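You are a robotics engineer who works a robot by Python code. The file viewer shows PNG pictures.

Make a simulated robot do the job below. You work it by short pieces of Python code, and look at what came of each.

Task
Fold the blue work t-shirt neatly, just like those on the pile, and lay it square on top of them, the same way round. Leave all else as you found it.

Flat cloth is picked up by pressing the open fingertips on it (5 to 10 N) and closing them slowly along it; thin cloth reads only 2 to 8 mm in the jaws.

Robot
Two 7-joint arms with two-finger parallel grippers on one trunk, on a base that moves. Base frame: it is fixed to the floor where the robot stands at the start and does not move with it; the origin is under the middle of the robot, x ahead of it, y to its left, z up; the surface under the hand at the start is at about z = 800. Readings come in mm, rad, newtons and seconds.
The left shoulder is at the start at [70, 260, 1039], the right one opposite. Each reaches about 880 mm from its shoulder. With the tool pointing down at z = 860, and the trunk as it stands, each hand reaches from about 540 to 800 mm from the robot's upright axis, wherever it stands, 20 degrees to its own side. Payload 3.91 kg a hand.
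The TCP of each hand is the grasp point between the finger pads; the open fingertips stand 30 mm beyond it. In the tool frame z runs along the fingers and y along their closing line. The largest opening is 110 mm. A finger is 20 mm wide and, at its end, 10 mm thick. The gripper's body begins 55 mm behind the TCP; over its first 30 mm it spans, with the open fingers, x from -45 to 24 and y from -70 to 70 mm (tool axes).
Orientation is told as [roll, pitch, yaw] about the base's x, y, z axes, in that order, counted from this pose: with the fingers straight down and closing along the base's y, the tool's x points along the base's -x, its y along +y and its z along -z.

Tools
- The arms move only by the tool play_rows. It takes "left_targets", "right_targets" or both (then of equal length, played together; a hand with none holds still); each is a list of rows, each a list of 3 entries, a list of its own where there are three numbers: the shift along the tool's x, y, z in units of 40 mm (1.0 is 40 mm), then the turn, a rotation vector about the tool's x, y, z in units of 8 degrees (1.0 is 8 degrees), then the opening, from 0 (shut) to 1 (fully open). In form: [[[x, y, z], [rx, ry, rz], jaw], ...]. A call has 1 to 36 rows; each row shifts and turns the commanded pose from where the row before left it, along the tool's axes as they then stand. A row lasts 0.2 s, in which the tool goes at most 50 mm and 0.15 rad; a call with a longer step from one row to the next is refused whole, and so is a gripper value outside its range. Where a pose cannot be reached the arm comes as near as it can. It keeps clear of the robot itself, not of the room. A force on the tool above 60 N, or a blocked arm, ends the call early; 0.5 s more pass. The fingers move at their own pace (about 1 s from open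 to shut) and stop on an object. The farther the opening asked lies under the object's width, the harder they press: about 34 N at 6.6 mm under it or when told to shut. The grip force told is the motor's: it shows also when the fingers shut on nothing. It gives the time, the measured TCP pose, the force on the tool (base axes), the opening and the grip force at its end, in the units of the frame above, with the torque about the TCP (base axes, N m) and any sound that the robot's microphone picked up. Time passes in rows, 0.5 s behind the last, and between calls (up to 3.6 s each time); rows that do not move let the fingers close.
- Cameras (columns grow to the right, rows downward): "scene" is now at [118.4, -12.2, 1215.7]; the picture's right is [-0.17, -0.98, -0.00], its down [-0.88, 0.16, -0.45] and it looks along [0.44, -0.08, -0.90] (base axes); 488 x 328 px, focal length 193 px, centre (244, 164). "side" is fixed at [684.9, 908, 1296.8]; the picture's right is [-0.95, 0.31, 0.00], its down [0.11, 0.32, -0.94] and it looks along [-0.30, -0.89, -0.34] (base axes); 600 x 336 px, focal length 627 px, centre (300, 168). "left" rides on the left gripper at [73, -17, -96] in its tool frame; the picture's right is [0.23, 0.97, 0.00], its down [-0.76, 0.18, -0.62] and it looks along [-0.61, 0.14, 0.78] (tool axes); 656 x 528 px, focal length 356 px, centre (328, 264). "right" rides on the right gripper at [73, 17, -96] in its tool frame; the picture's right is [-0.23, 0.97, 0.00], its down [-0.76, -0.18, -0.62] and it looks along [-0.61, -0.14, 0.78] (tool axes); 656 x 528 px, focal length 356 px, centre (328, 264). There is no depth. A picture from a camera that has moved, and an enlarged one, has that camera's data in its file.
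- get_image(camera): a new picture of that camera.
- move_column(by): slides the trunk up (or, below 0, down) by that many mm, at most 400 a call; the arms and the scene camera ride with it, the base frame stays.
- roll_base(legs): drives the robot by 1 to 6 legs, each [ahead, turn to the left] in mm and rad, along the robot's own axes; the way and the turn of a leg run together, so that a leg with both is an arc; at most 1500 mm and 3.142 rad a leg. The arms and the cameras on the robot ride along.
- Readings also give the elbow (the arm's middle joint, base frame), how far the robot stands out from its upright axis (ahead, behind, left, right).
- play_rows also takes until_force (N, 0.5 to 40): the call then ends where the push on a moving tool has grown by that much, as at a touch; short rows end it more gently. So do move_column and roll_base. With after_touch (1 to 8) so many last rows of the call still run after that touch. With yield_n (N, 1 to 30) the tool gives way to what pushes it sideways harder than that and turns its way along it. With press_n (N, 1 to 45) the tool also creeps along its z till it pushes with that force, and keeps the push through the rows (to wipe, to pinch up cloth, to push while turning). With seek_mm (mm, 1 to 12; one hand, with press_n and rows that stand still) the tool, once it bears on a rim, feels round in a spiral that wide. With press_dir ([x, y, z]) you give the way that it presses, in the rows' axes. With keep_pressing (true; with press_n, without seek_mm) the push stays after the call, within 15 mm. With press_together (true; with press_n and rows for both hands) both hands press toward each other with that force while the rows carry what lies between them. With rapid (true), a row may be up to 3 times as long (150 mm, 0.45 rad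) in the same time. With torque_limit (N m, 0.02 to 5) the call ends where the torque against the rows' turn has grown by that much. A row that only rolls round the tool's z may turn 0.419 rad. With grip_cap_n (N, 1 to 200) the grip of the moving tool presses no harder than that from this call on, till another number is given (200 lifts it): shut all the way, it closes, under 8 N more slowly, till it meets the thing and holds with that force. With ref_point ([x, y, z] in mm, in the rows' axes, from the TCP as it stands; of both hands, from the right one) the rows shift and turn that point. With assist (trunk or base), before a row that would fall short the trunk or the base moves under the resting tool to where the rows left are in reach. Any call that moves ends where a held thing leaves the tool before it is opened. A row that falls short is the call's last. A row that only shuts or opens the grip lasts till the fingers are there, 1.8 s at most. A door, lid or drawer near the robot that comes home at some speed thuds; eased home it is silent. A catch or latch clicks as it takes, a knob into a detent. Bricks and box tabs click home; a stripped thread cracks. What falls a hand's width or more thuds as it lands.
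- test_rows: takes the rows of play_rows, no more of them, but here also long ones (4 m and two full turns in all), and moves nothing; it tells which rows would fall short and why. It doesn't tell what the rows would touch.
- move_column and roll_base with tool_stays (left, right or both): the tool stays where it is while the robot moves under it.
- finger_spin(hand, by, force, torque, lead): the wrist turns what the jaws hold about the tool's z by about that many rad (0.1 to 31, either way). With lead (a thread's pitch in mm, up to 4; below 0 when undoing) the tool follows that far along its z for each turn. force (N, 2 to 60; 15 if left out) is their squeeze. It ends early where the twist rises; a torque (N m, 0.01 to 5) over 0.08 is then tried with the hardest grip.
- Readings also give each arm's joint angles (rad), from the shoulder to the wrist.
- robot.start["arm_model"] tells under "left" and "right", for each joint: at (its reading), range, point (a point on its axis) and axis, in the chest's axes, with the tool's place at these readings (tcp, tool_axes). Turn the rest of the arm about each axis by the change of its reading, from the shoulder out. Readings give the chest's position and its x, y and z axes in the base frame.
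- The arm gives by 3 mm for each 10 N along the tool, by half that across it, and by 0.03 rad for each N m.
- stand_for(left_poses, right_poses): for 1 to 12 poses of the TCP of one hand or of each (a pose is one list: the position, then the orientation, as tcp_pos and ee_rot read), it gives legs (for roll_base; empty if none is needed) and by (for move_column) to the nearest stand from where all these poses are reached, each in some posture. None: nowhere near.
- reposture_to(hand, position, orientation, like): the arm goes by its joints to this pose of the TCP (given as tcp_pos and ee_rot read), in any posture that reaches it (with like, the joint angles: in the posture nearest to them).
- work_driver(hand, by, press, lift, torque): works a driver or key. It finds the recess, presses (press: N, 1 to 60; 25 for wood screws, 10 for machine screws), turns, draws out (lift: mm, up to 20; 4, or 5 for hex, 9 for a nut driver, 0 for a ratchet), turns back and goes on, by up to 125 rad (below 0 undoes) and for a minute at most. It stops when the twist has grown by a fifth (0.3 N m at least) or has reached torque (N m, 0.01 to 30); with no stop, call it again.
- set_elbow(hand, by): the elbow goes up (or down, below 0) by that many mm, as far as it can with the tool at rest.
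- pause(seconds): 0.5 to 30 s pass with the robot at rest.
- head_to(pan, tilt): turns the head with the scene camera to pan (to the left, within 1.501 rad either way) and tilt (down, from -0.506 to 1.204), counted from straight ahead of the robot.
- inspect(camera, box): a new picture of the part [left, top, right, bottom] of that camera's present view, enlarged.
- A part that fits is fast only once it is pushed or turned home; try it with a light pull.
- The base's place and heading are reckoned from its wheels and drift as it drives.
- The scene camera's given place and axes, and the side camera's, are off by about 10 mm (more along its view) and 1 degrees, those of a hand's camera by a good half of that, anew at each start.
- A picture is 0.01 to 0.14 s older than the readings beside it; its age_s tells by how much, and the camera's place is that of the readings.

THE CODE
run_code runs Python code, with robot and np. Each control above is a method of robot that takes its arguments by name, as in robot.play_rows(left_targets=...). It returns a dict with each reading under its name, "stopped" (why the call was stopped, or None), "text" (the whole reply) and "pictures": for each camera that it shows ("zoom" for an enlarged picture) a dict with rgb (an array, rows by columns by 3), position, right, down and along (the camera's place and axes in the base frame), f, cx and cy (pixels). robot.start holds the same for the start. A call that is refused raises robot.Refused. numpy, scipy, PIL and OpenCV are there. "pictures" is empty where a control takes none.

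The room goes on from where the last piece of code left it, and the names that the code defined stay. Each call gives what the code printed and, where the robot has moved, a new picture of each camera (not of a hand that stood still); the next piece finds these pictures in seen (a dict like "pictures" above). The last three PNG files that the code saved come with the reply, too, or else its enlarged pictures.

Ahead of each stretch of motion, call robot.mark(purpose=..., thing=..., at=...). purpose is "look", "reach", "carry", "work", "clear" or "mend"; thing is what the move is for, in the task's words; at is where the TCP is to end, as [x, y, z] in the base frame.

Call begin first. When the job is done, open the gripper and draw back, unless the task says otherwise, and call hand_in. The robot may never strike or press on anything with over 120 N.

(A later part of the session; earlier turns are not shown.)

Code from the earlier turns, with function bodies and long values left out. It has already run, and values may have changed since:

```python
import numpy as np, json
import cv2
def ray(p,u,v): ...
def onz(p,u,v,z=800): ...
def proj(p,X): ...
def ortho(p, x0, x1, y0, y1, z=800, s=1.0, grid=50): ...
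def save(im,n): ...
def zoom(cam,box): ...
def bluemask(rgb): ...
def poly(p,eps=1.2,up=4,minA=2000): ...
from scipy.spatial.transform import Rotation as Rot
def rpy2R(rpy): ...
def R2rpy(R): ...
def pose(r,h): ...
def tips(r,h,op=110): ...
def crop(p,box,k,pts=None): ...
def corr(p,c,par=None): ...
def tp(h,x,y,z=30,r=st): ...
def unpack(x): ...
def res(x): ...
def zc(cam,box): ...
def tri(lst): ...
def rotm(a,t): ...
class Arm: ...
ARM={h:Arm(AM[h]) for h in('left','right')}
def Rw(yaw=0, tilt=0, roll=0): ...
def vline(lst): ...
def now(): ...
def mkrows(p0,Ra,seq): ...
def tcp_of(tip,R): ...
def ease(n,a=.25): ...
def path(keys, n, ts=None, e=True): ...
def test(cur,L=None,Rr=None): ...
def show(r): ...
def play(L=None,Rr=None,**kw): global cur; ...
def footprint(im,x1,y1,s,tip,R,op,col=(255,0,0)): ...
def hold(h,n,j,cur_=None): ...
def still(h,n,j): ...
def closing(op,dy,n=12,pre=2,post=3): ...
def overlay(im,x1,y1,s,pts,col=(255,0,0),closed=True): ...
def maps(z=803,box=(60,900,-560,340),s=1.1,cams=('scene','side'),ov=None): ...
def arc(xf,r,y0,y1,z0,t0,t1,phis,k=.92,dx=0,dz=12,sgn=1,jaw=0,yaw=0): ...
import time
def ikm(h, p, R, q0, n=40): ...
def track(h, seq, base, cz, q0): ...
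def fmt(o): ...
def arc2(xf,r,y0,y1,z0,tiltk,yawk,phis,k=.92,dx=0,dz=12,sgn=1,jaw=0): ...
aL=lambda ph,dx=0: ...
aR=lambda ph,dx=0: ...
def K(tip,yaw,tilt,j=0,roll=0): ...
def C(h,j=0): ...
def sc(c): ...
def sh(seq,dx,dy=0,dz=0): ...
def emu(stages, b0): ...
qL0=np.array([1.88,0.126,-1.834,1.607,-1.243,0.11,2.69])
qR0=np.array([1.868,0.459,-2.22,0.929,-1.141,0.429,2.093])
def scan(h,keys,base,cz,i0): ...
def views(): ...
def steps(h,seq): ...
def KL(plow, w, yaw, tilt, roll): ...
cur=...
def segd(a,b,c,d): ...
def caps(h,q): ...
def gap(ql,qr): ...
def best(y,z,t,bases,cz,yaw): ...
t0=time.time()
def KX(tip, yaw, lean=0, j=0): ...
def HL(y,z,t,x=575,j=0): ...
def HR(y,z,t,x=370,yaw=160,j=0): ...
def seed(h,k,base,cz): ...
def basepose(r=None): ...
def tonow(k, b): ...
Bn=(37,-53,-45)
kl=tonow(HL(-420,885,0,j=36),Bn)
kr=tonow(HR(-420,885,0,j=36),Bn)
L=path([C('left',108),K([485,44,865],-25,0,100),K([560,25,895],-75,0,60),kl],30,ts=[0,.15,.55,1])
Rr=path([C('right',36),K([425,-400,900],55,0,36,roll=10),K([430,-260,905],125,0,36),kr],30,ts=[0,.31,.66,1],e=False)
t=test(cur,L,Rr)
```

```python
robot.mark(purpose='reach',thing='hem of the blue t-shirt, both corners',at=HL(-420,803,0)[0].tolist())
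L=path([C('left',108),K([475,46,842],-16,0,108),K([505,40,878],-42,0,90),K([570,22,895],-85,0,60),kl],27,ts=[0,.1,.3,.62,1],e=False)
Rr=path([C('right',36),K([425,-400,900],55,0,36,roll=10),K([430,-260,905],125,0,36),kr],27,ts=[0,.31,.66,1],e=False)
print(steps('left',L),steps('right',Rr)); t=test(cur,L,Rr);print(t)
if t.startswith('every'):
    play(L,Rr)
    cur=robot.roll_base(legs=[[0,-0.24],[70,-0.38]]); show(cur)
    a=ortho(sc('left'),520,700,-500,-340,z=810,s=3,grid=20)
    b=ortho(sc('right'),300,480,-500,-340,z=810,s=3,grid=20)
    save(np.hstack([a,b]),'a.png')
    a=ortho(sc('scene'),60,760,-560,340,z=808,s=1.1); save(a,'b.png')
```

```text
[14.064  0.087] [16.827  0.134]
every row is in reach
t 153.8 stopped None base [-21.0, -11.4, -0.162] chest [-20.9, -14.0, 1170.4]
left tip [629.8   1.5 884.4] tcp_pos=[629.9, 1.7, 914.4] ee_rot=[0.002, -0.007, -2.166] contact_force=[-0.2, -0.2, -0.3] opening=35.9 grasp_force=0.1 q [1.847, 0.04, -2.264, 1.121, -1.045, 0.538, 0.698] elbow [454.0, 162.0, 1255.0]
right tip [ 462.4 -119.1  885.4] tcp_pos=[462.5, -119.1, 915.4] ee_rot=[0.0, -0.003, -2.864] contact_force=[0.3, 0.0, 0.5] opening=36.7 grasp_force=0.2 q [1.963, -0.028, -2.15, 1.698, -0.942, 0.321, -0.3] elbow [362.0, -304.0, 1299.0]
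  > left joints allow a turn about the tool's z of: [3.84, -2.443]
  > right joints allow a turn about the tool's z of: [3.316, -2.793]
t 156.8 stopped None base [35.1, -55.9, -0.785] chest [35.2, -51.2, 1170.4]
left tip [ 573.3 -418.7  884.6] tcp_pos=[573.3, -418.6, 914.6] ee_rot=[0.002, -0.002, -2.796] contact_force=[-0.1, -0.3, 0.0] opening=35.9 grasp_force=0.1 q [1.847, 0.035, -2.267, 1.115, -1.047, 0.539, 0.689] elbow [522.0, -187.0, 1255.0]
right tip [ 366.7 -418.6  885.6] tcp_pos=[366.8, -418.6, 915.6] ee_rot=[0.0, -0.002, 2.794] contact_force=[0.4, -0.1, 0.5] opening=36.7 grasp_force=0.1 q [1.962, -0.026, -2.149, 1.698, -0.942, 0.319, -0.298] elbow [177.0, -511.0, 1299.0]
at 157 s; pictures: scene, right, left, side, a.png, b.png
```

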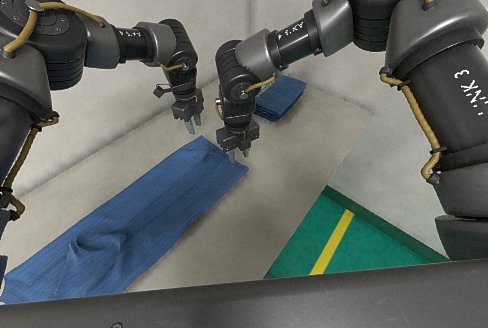

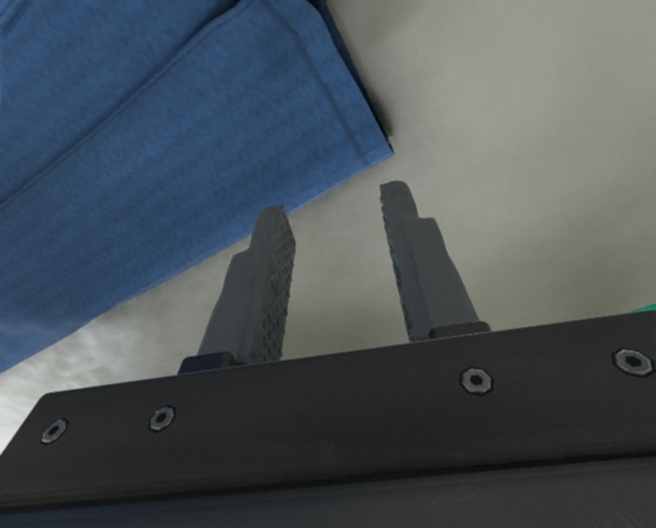

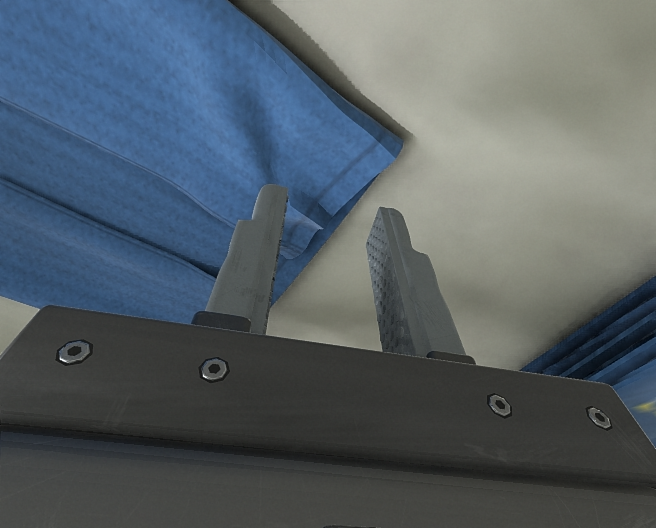

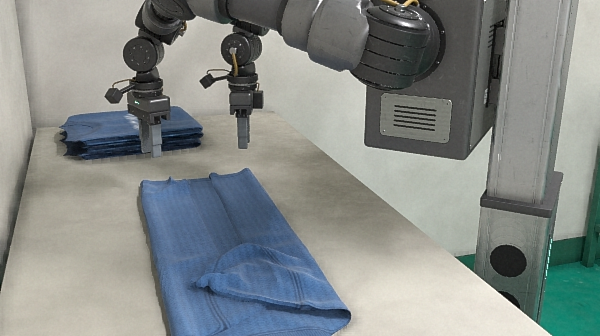

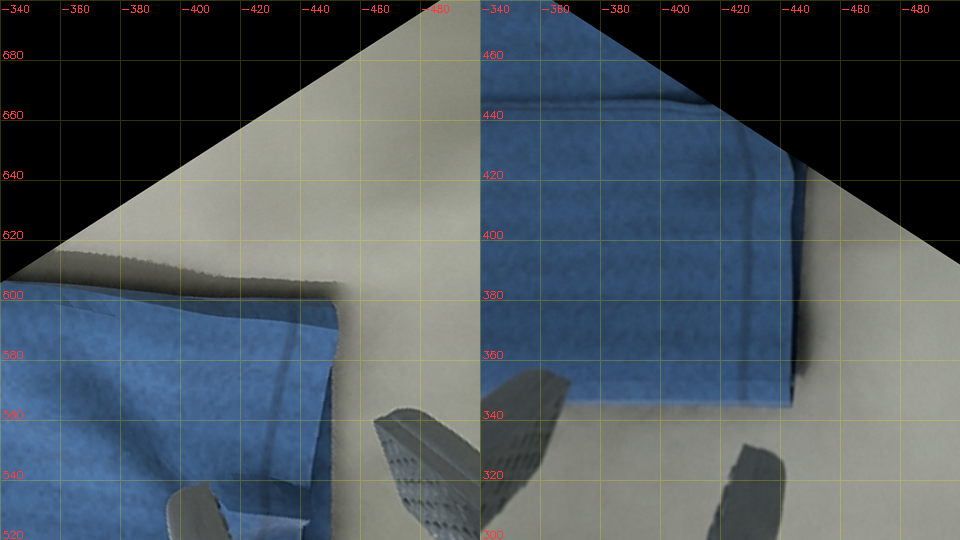

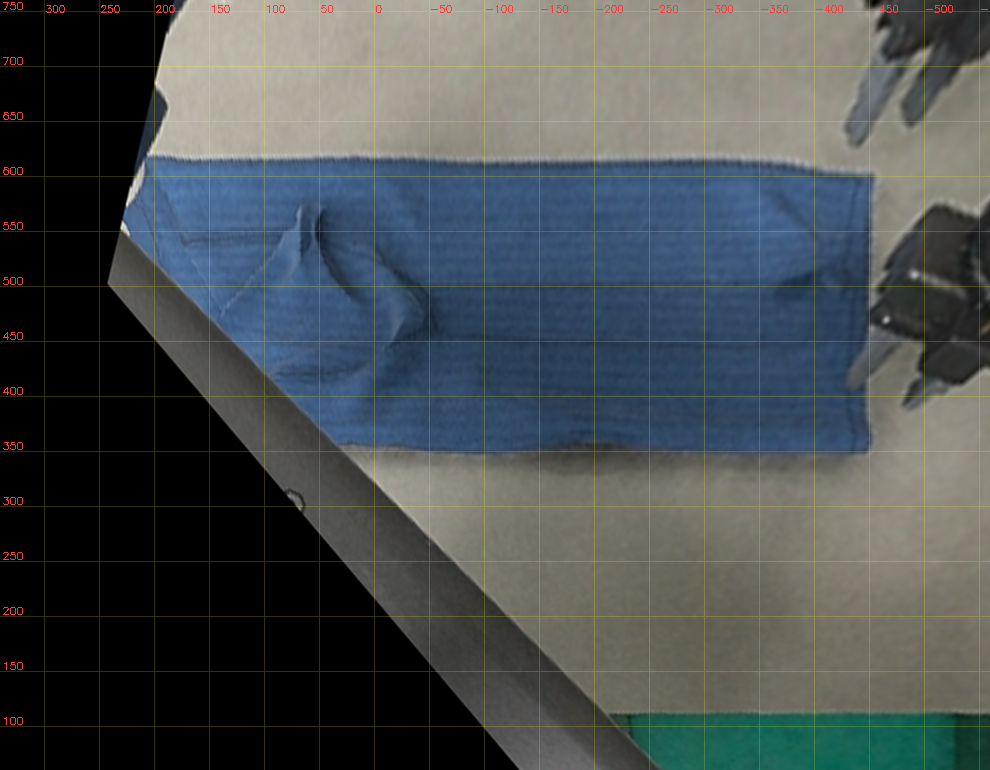

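```python
L=path([C('left',36),HL(-421,810,0,x=571,j=36)],5);Rr=path([C('right',36),HR(-417,810,0,x=375,j=36)],5)
t=test(cur,L,Rr);print(t)
if t.startswith('every'):
    play(L,Rr)
    cur=robot.play_rows(left_targets=closing(36,-13,n=9,pre=7,post=4),right_targets=closing(36,-13,n=9,pre=7,post=4),press_n=7); show(cur)
    save(cv2.resize(zoom('side',[110,130,300,236])['rgb'],(1200,672)),'a.png')
```

```text
every row is in reach
t 158.5 stopped None base [35.1, -55.9, -0.785] chest [35.1, -51.9, 1171.5]
left tip [ 570.9 -421.6  810. ] tcp_pos=[571.0, -421.6, 840.0] ee_rot=[0.0, -0.002, -2.796] contact_force=[0.0, -0.3, 0.0] opening=35.9 grasp_force=0.0 q [1.682, 0.017, -2.238, 1.012, -1.037, 0.433, 0.639] elbow [523.0, -198.0, 1195.0]
right tip [ 375.1 -417.5  809.4] tcp_pos=[375.1, -417.4, 839.4] ee_rot=[0.004, 0.002, 2.794] contact_force=[0.3, 0.2, 0.7] opening=33.5 grasp_force=0.1 q [1.803, -0.08, -2.22, 1.597, -0.901, 0.211, -0.337] elbow [200.0, -508.0, 1240.0]
  > left joints allow a turn about the tool's z of: [3.84, -2.618]
  > right joints allow a turn about the tool's z of: [3.491, -2.793]
t 162.7 stopped None base [35.1, -55.9, -0.785] chest [34.1, -51.4, 1171.5]
left tip [ 566.1 -409.7  805.3] tcp_pos=[566.0, -409.5, 835.3] ee_rot=[0.007, 0.0, -2.796] contact_force=[-0.2, -1.8, 6.1] opening=3.4 grasp_force=34.4 q [1.682, 0.063, -2.208, 1.105, -1.031, 0.368, 0.67] elbow [535.0, -187.0, 1196.0]
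right tip [ 378.9 -406.3  804.7] tcp_pos=[378.8, -406.1, 834.7] ee_rot=[0.004, 0.005, 2.791] contact_force=[-1.2, -1.0, 7.9] opening=3.4 grasp_force=14.1 q [1.787, -0.105, -2.211, 1.583, -0.909, 0.204, -0.321] elbow [206.0, -501.0, 1234.0]
  > left joints allow a turn about the tool's z of: [3.84, -2.618]
  > right joints allow a turn about the tool's z of: [3.491, -2.793]
at 163 s; pictures: scene, right, left, side, a.png
```

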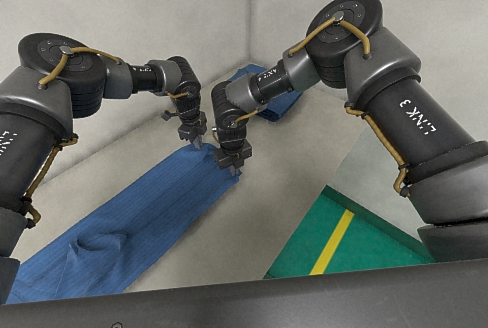

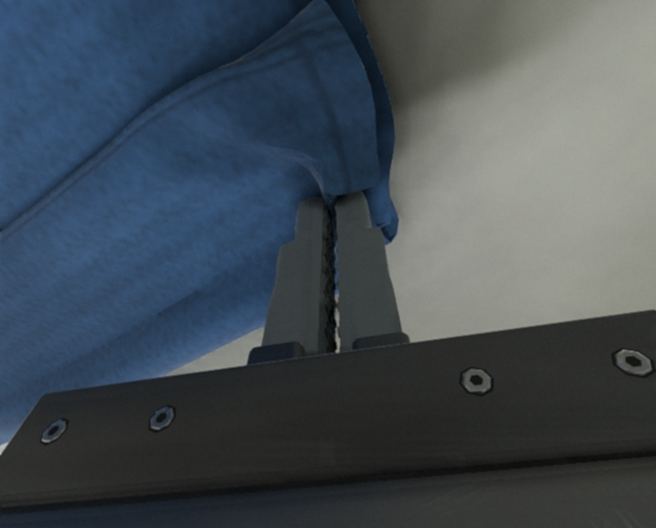

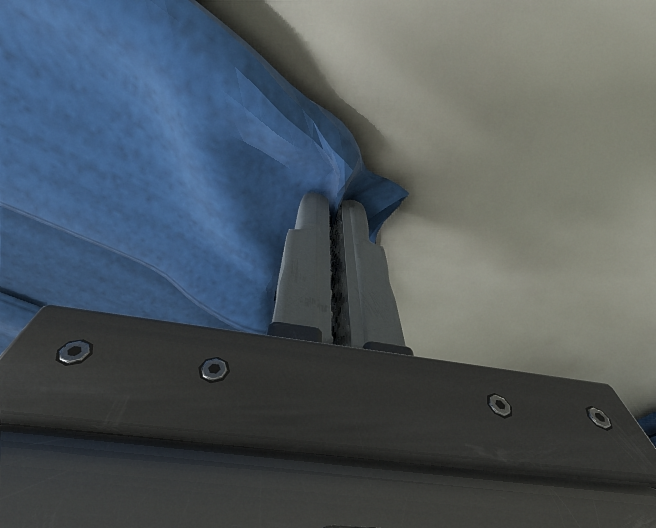

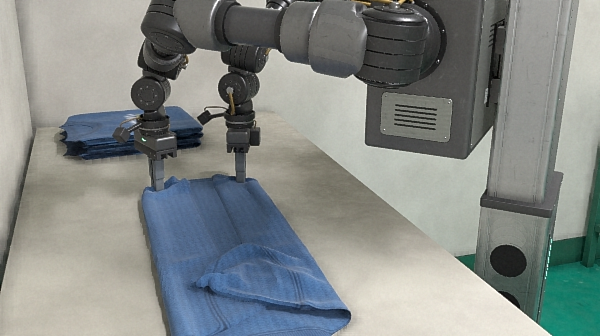

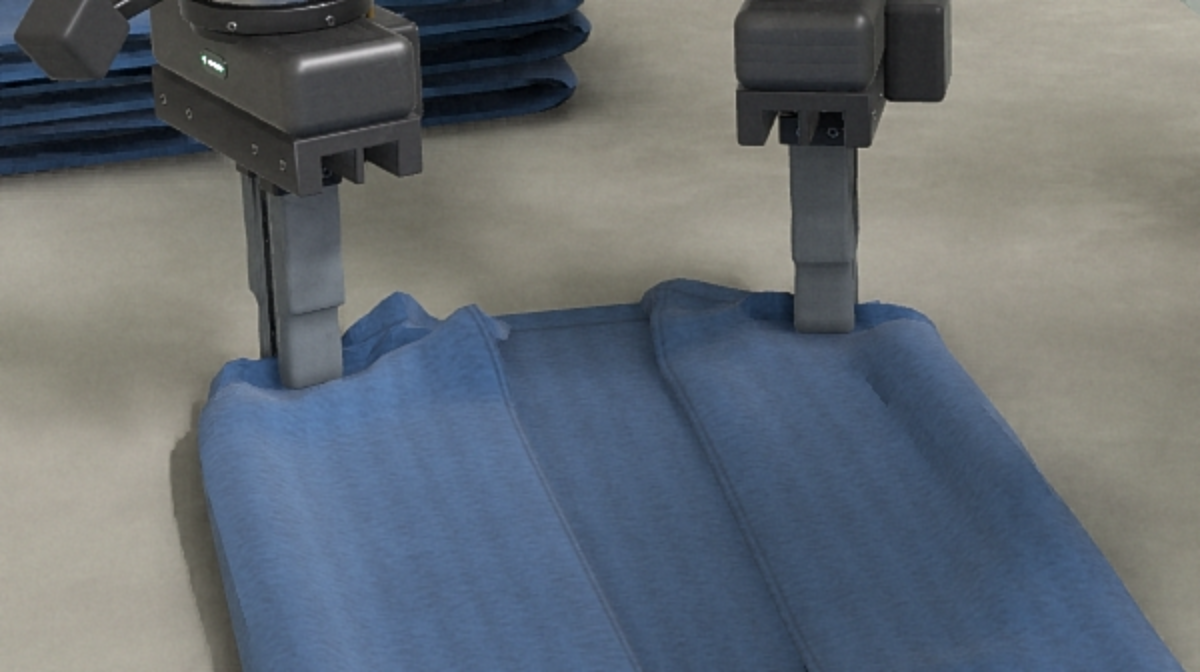

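```python
robot.mark(purpose='work',thing='fold the blue t-shirt in half, hem to collar',at=HL(0,835,0)[0].tolist())
L=path([C('left'),HL(-405,850,0,x=568),HL(-400,930,0,x=572)],8);Rr=path([C('right'),HR(-402,850,0,x=377),HR(-398,930,0,x=375)],8)
t=test(cur,L,Rr);print(t)
def views2(box=(60,760,-660,300)):
    a=ortho(sc('scene'),*box,z=808,s=1.0); save(a,'a.png')
    save(cv2.resize(zoom('side',[60,60,420,336])['rgb'],(1200,672)),'b.png')
    save(cv2.resize(zoom('scene',[60,70,360,300])['rgb'],(976,656)),'c.png')
if t.startswith('every'): play(L,Rr); views2()
```

```text
every row is in reach
t 164.9 stopped None base [35.1, -55.9, -0.785] chest [35.4, -52.0, 1170.2]
left tip [ 572.6 -400.9  926.3] tcp_pos=[572.7, -401.2, 956.3] ee_rot=[-0.012, 0.0, -2.789] contact_force=[-0.4, 0.2, -0.3] opening=3.4 grasp_force=33.7 q [1.895, 0.101, -2.14, 1.178, -1.203, 0.504, 0.644] elbow [535.0, -167.0, 1275.0]
right tip [ 375.6 -398.2  927. ] tcp_pos=[375.7, -398.3, 957.0] ee_rot=[-0.002, -0.004, 2.793] contact_force=[0.6, 0.4, 0.2] opening=3.4 grasp_force=13.8 q [2.026, -0.049, -2.07, 1.693, -1.0, 0.396, -0.269] elbow [176.0, -496.0, 1323.0]
  > left joints allow a turn about the tool's z of: [3.84, -2.443]
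  > right joints allow a turn about the tool's z of: [3.316, -2.967]
at 165 s; pictures: scene, right, left, side, a.png, b.png, c.png
```

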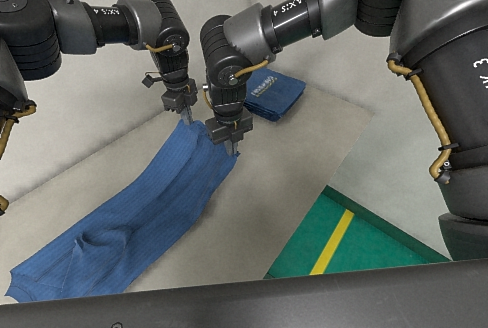

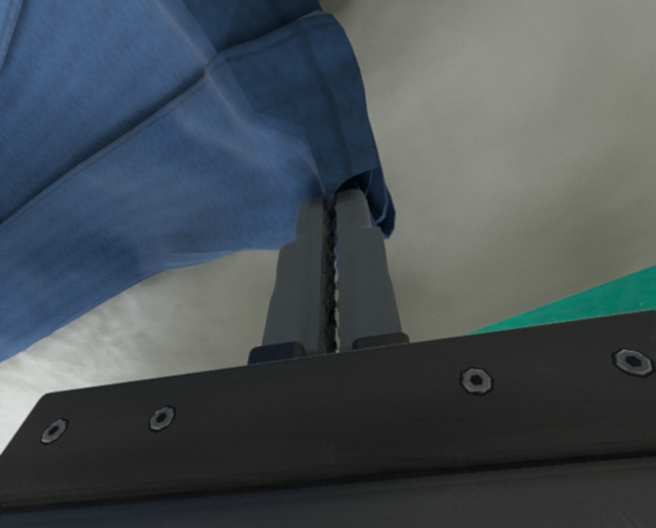

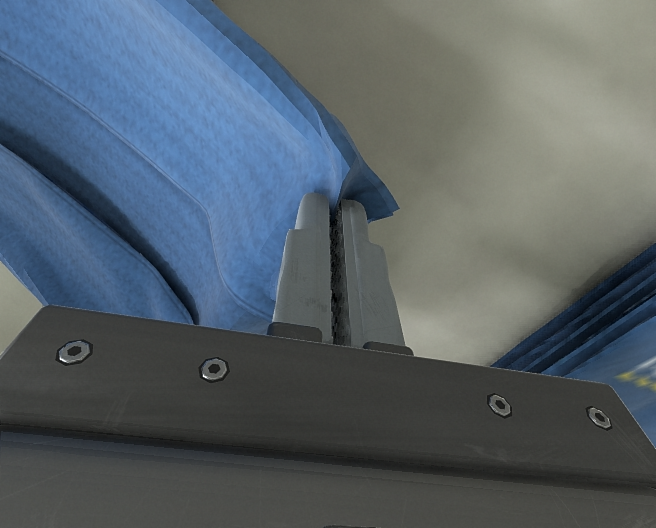

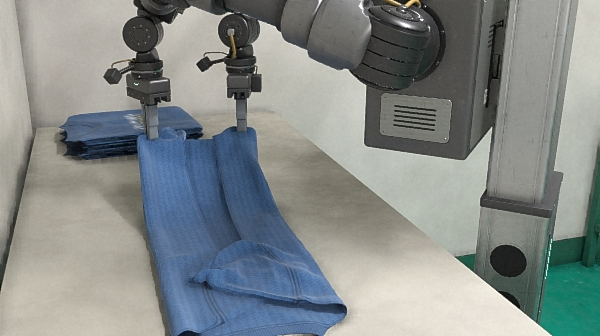

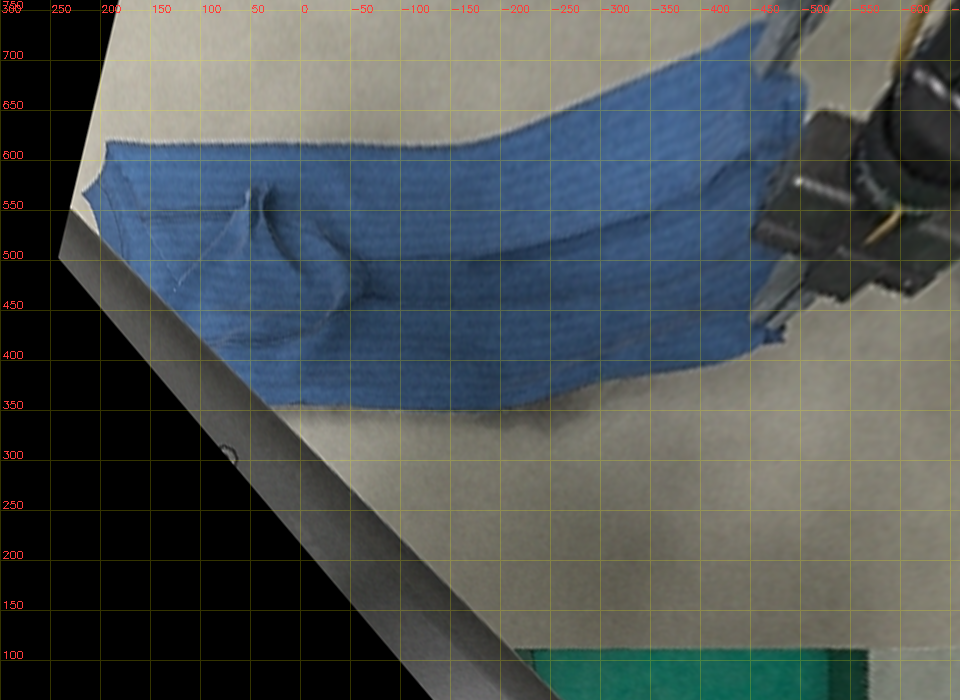

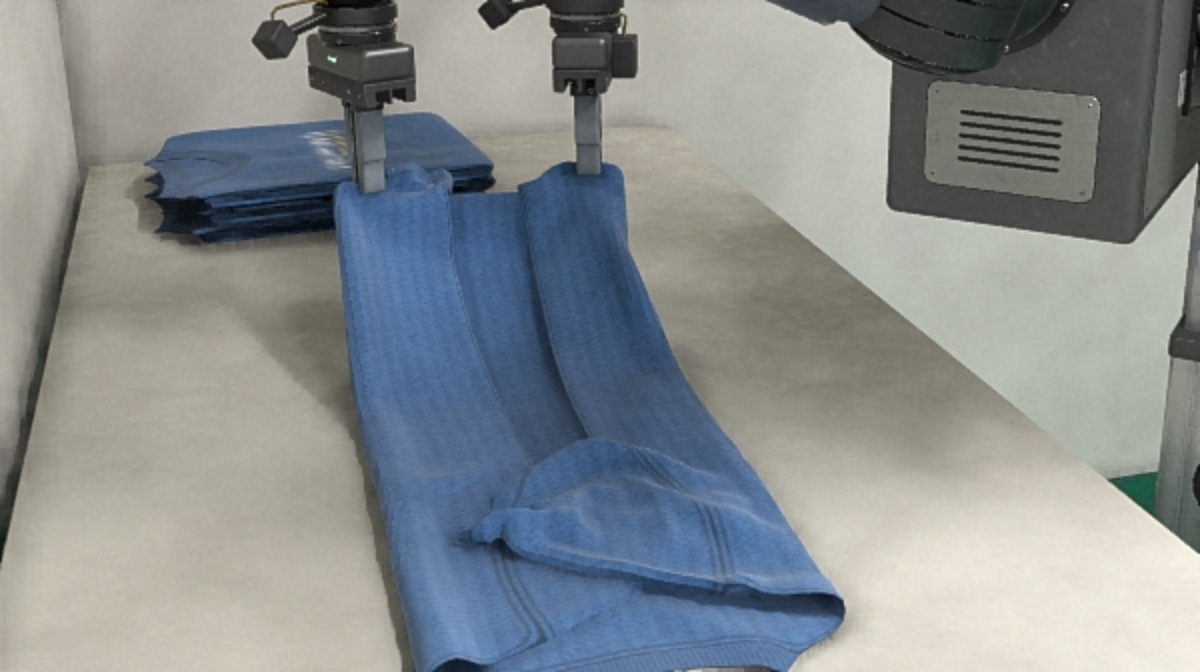

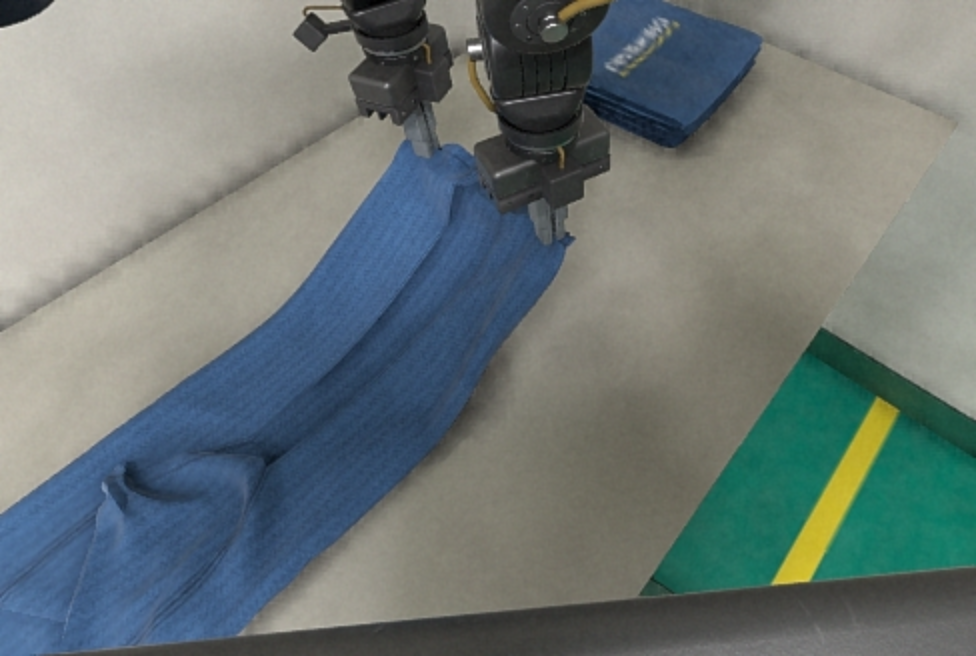

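```python
cur=robot.move_column(by=90); show(cur)
L=path([C('left'),HL(-400,1110,0,x=573),HL(-392,1195,0,x=574),HL(-335,1175,0,x=577)],14,ts=[0,.36,.72,1])
Rr=path([C('right'),HR(-398,1110,0,x=376),HR(-390,1195,0,x=377),HR(-333,1175,0,x=380)],14,ts=[0,.36,.72,1])
t=test(cur,L,Rr);print(t)
if t.startswith('every'): play(L,Rr); views2()
```

```text
t 166.8 stopped None base [35.1, -55.9, -0.785] chest [35.6, -52.4, 1260.5]
left tip [ 572.6 -401.2 1015. ] tcp_pos=[572.7, -401.5, 1045.0] ee_rot=[-0.011, 0.0, -2.789] contact_force=[-0.2, -0.2, -0.3] opening=3.4 grasp_force=33.7 q [1.899, 0.099, -2.154, 1.187, -1.185, 0.51, 0.656] elbow [534.0, -167.0, 1367.0]
right tip [ 376.1 -398.2 1016.2] tcp_pos=[376.2, -398.3, 1046.2] ee_rot=[-0.002, -0.005, 2.793] contact_force=[0.4, 0.1, 0.6] opening=3.4 grasp_force=13.7 q [2.026, -0.052, -2.072, 1.691, -0.998, 0.396, -0.267] elbow [177.0, -496.0, 1413.0]
every row is in reach
t 170.1 stopped None base [35.1, -55.9, -0.785] chest [35.4, -51.9, 1261.0]
left tip [ 576.5 -333.9 1176.1] tcp_pos=[576.4, -333.9, 1206.1] ee_rot=[0.0, 0.002, -2.789] contact_force=[-0.3, -0.5, -0.7] opening=3.4 grasp_force=34.0 q [2.272, 0.222, -2.215, 1.412, -1.237, 0.742, 0.658] elbow [521.0, -87.0, 1489.0]
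right tip [ 379.1 -333.5 1176.1] tcp_pos=[379.2, -333.5, 1206.1] ee_rot=[0.0, -0.002, 2.794] contact_force=[0.4, 0.1, 0.1] opening=3.4 grasp_force=13.9 q [2.323, -0.108, -1.874, 1.625, -1.122, 0.724, -0.225] elbow [147.0, -433.0, 1509.0]
  > left joints allow a turn about the tool's z of: [3.84, -2.443]
  > right joints allow a turn about the tool's z of: [3.316, -3.142]
at 171 s; pictures: scene, right, left, side, a.png, b.png, c.png
```

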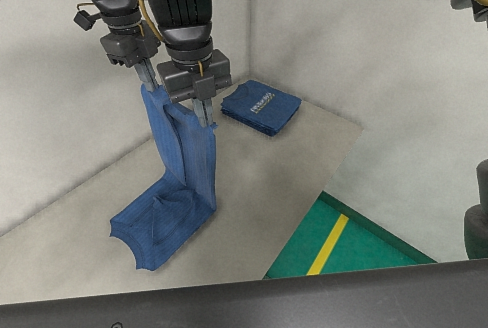

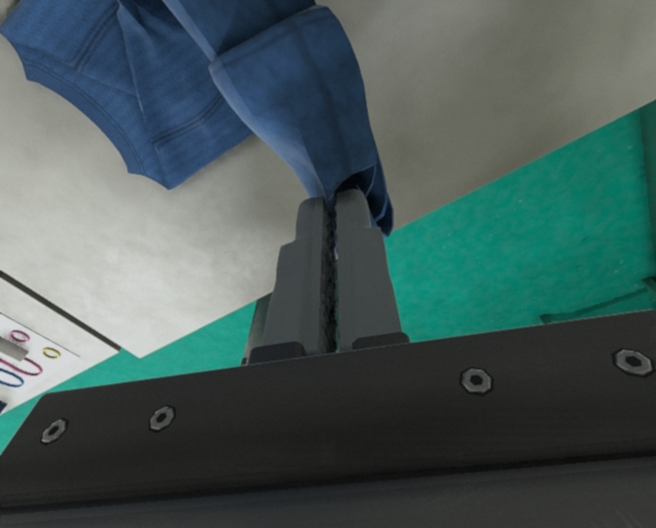

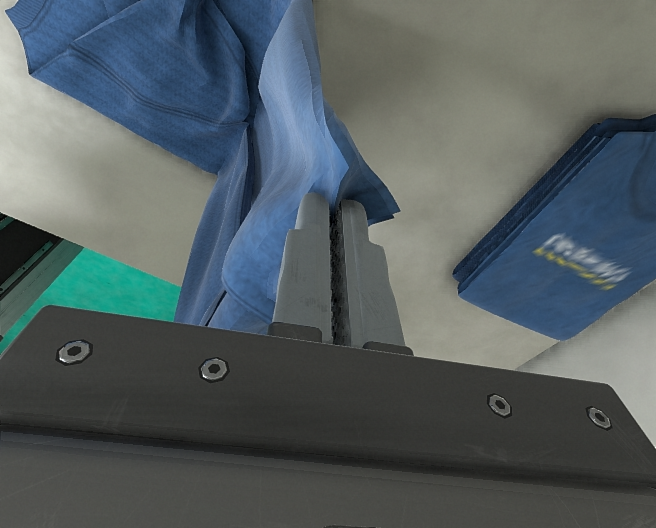

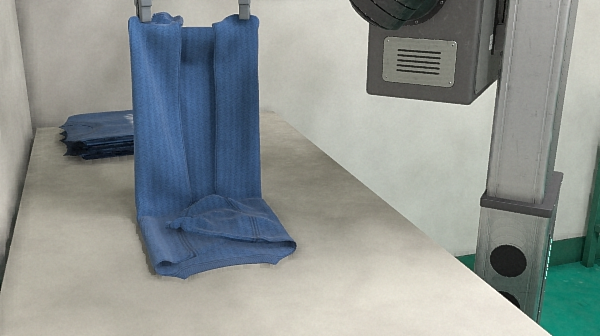

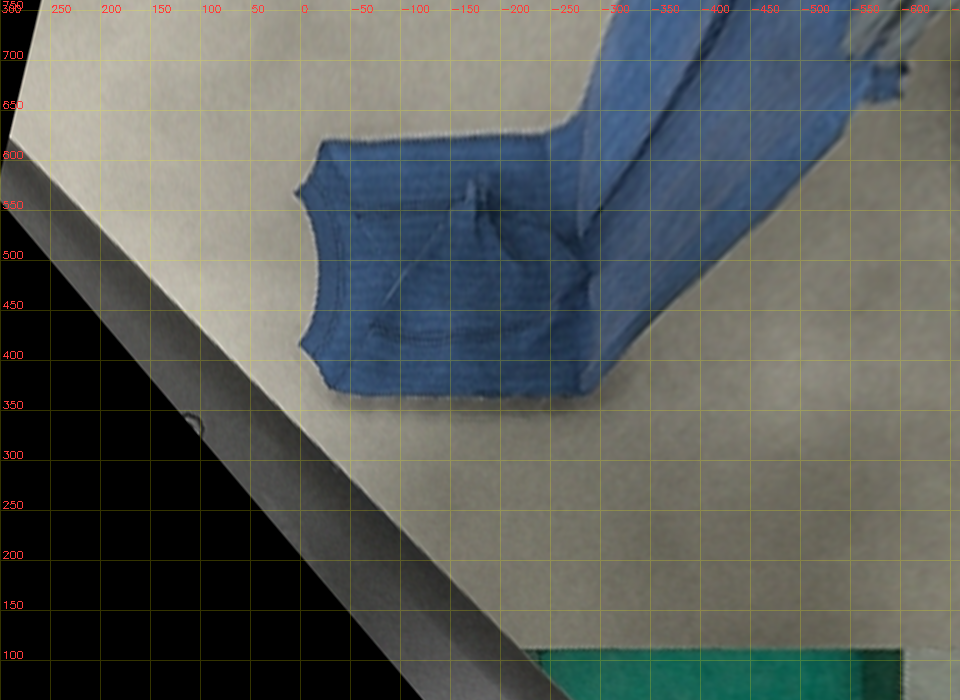

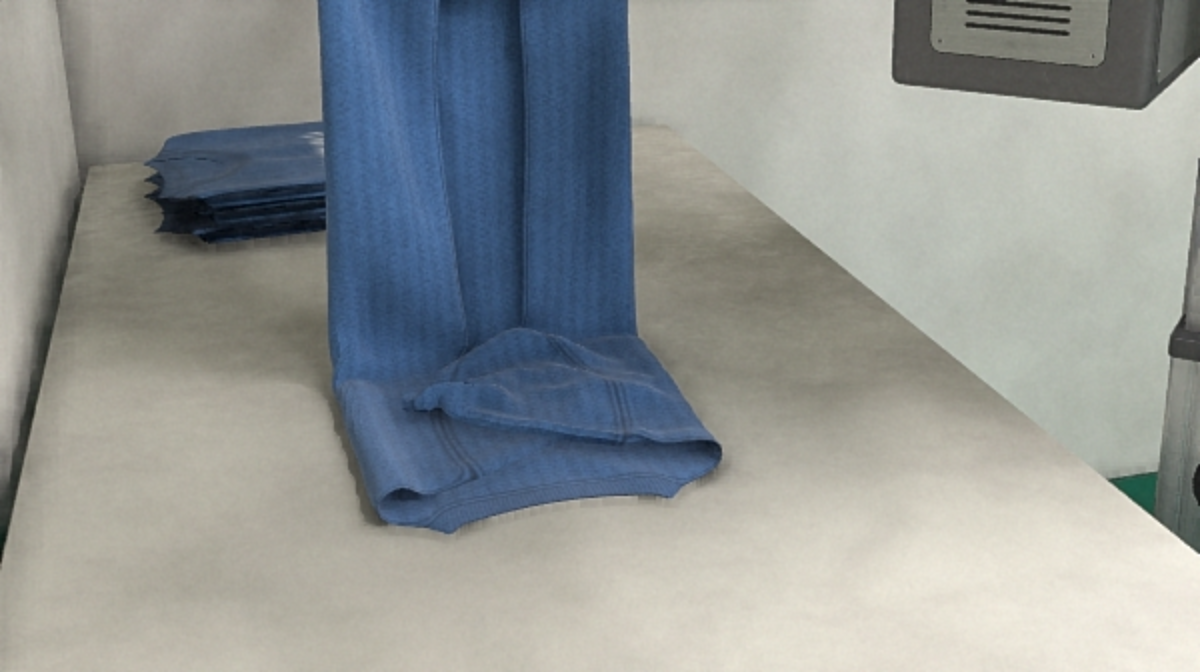

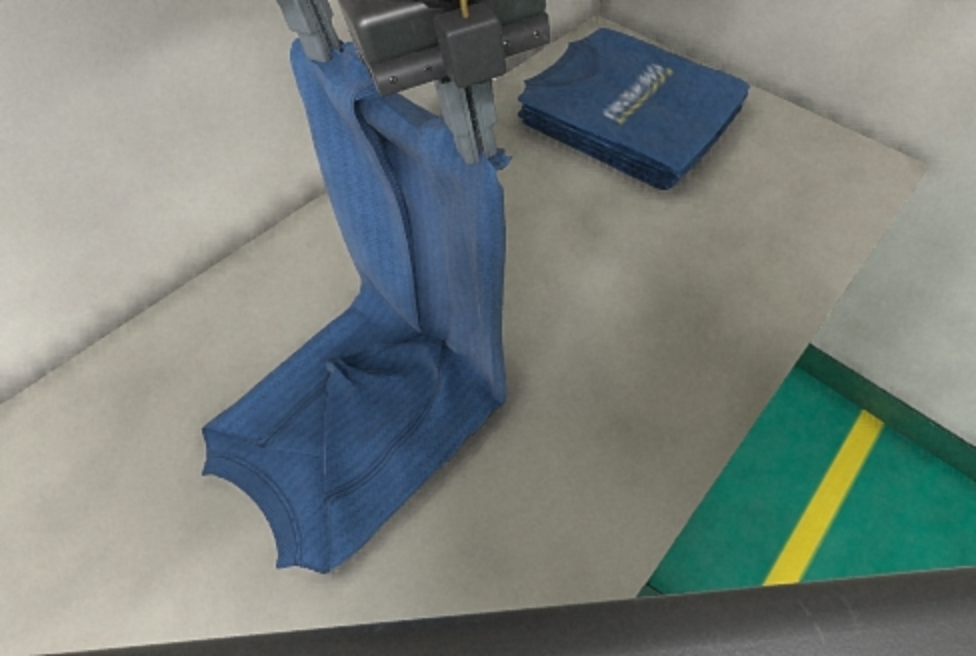

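```python
L=path([C('left'),HL(-372,1135,0,x=582),HL(-385,1092,0,x=585)],8)
Rr=path([C('right'),HR(-370,1135,0,x=386),HR(-383,1092,0,x=389)],8)
t=test(cur,L,Rr);print(t)
if t.startswith('every'): play(L,Rr); views2()
```

```text
every row is in reach
t 173.2 stopped None base [35.1, -55.9, -0.785] chest [35.1, -52.0, 1261.0]
left tip [ 585.3 -385.8 1091.7] tcp_pos=[585.2, -385.7, 1121.7] ee_rot=[0.003, 0.002, -2.796] contact_force=[-0.2, -0.2, -0.3] opening=3.4 grasp_force=34.2 q [2.075, 0.122, -2.241, 1.241, -1.157, 0.658, 0.651] elbow [525.0, -143.0, 1427.0]
right tip [ 389.5 -383.2 1091.3] tcp_pos=[389.5, -383.3, 1121.3] ee_rot=[-0.002, -0.002, 2.794] contact_force=[0.3, 0.1, 0.3] opening=3.4 grasp_force=13.6 q [2.152, -0.077, -1.993, 1.625, -1.068, 0.555, -0.29] elbow [167.0, -472.0, 1456.0]
  > left joints allow a turn about the tool's z of: [3.84, -2.443]
  > right joints allow a turn about the tool's z of: [3.316, -2.967]
at 173 s; pictures: scene, right, left, side, a.png, b.png, c.png
```

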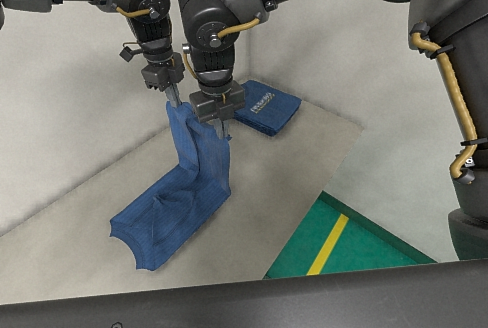

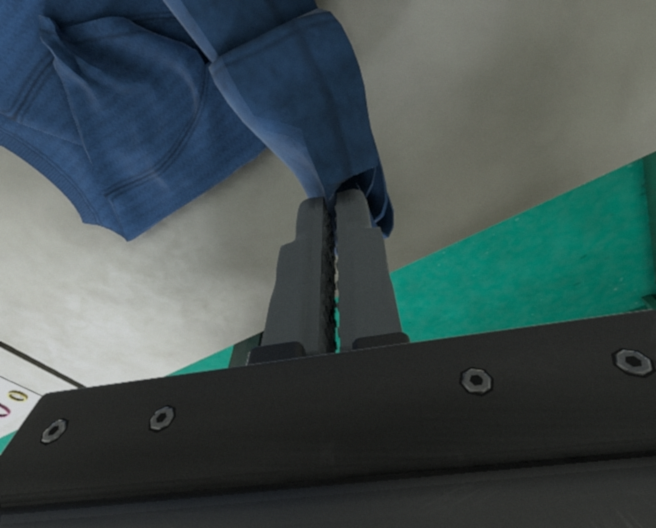

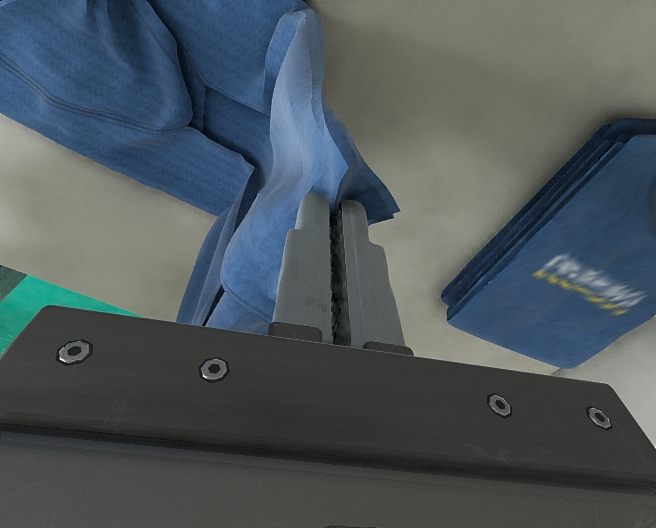

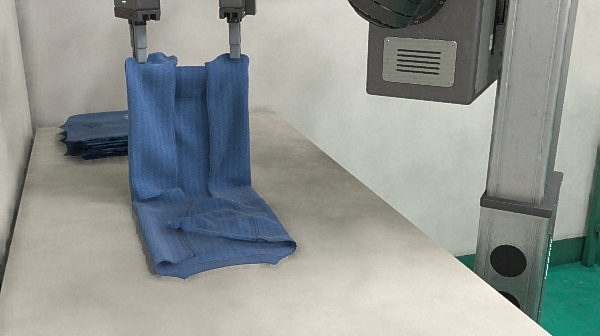

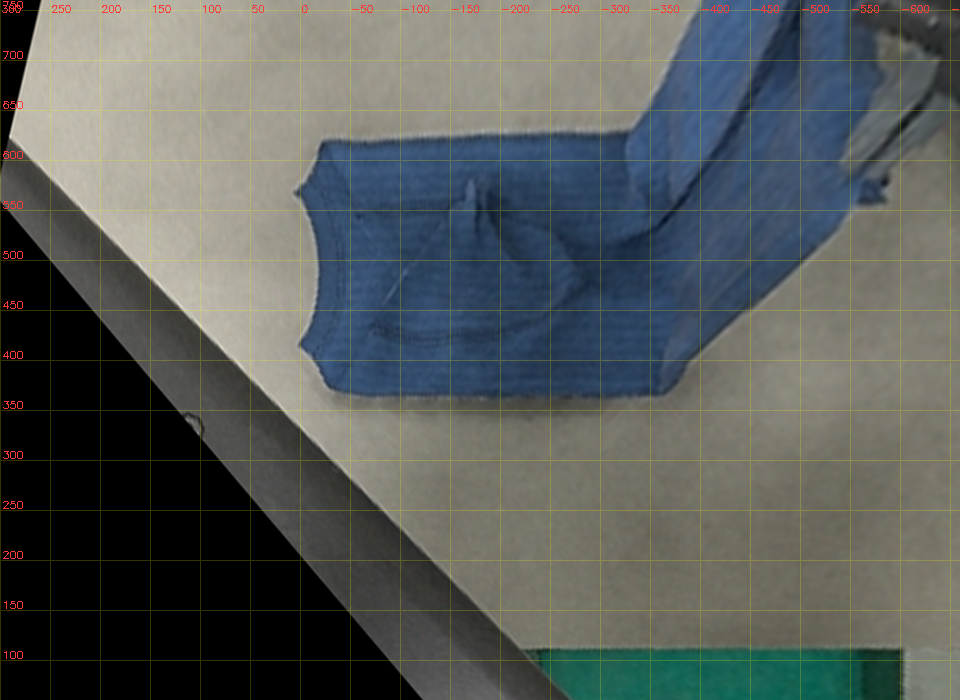

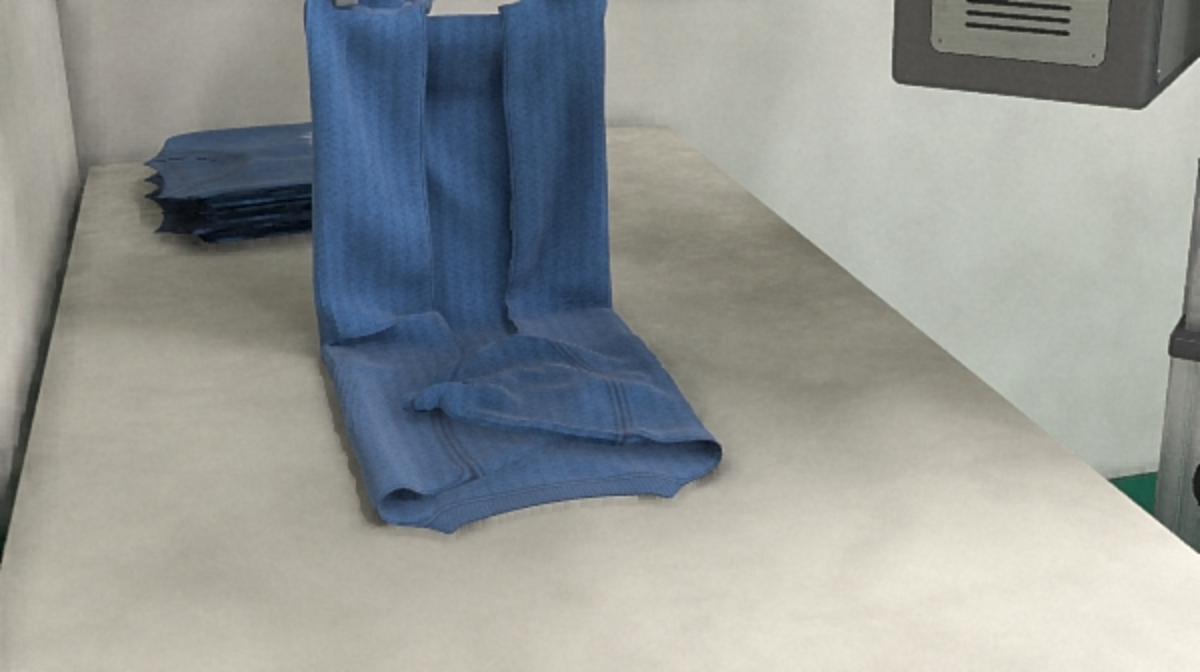

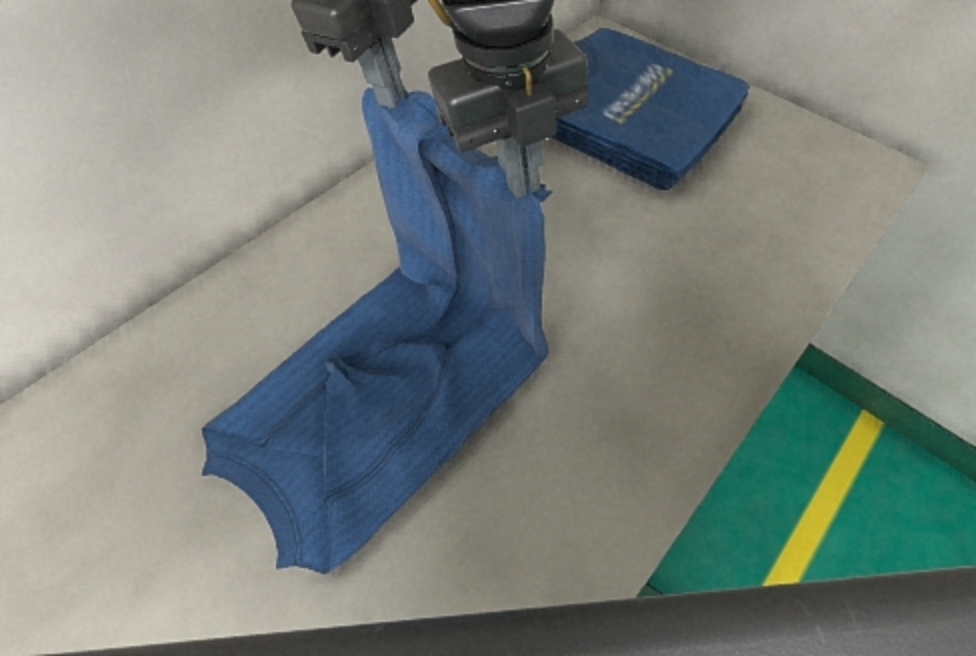

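```python
def both(keys,n,xl=593,xr=397,**kw):
    return path([C('left')]+[HL(y-1,z,t,x=xl) for y,z,t in keys],n,**kw),path([C('right')]+[HR(y+1,z,t,x=xr) for y,z,t in keys],n,**kw)
L,Rr=both([(-320,1075,0),(-250,1018,0)],9)
k2=[(-250,1018,0),(-160,928,0),(-100,868,-3),(-70,838,-6)]
for hd in(-20,-15):
    print(hd,fmt(track('left',[HL(y,z,t,x=593) for y,z,t in k2],(35,-52,hd),1261,cur['left_joint angles'])),'|',fmt(track('right',[HR(y,z,t,x=397) for y,z,t in k2],(35,-52,hd),1261,cur['right_joint angles'])))
t=test(cur,L,Rr);print(t)
if t.startswith('every'):
    play(L,Rr)
    cur=robot.roll_base(legs=[[0,0.49]],tool_stays='both'); show(cur); views2()
```

```text
-20  0.252  0.425  0.465  0.495 |  0.404  0.272  0.092 -0.022
-15  0.102  0.372  0.465  0.495 |  0.324  0.342  0.162  0.052
every row is in reach
t 175.6 stopped None base [35.1, -55.9, -0.785] chest [35.0, -51.7, 1260.1]
left tip [ 591.7 -250.4 1018. ] tcp_pos=[591.7, -250.5, 1048.0] ee_rot=[-0.002, 0.0, -2.794] contact_force=[-0.1, -0.2, -0.1] opening=3.4 grasp_force=33.9 q [2.03, 0.51, -2.173, 1.789, -1.133, 0.312, 0.789] elbow [606.0, -26.0, 1396.0]
right tip [ 397.3 -248.3 1018.7] tcp_pos=[397.3, -248.4, 1048.7] ee_rot=[-0.002, 0.0, 2.793] contact_force=[0.1, -0.1, 0.5] opening=3.4 grasp_force=14.2 q [2.04, -0.337, -1.92, 1.644, -1.026, 0.405, 0.007] elbow [230.0, -400.0, 1408.0]
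  > left joints allow a turn about the tool's z of: [3.84, -2.269]
  > right joints allow a turn about the tool's z of: [3.142, -0.698]
t 180.4 stopped None base [33.8, -51.0, -0.29] chest [35.3, -52.1, 1260.6]
left tip [ 593.5 -248.6 1018.5] tcp_pos=[593.6, -248.6, 1048.5] ee_rot=[0.0, -0.002, -2.784] contact_force=[0.0, 0.2, -0.3] opening=3.4 grasp_force=34.2 q [1.918, -0.243, -2.18, 1.051, -1.108, 0.63, 0.415] elbow [475.0, -33.0, 1367.0]
right tip [ 398.3 -247.8 1018.7] tcp_pos=[398.2, -247.7, 1048.7] ee_rot=[0.0, 0.005, 2.799] contact_force=[0.2, 0.2, 0.1] opening=3.4 grasp_force=14.4 q [2.026, 0.175, -1.962, 2.162, -1.075, 0.206, 0.429] elbow [346.0, -456.0, 1416.0]
at 181 s; pictures: scene, right, left, side, a.png, b.png, c.png
```

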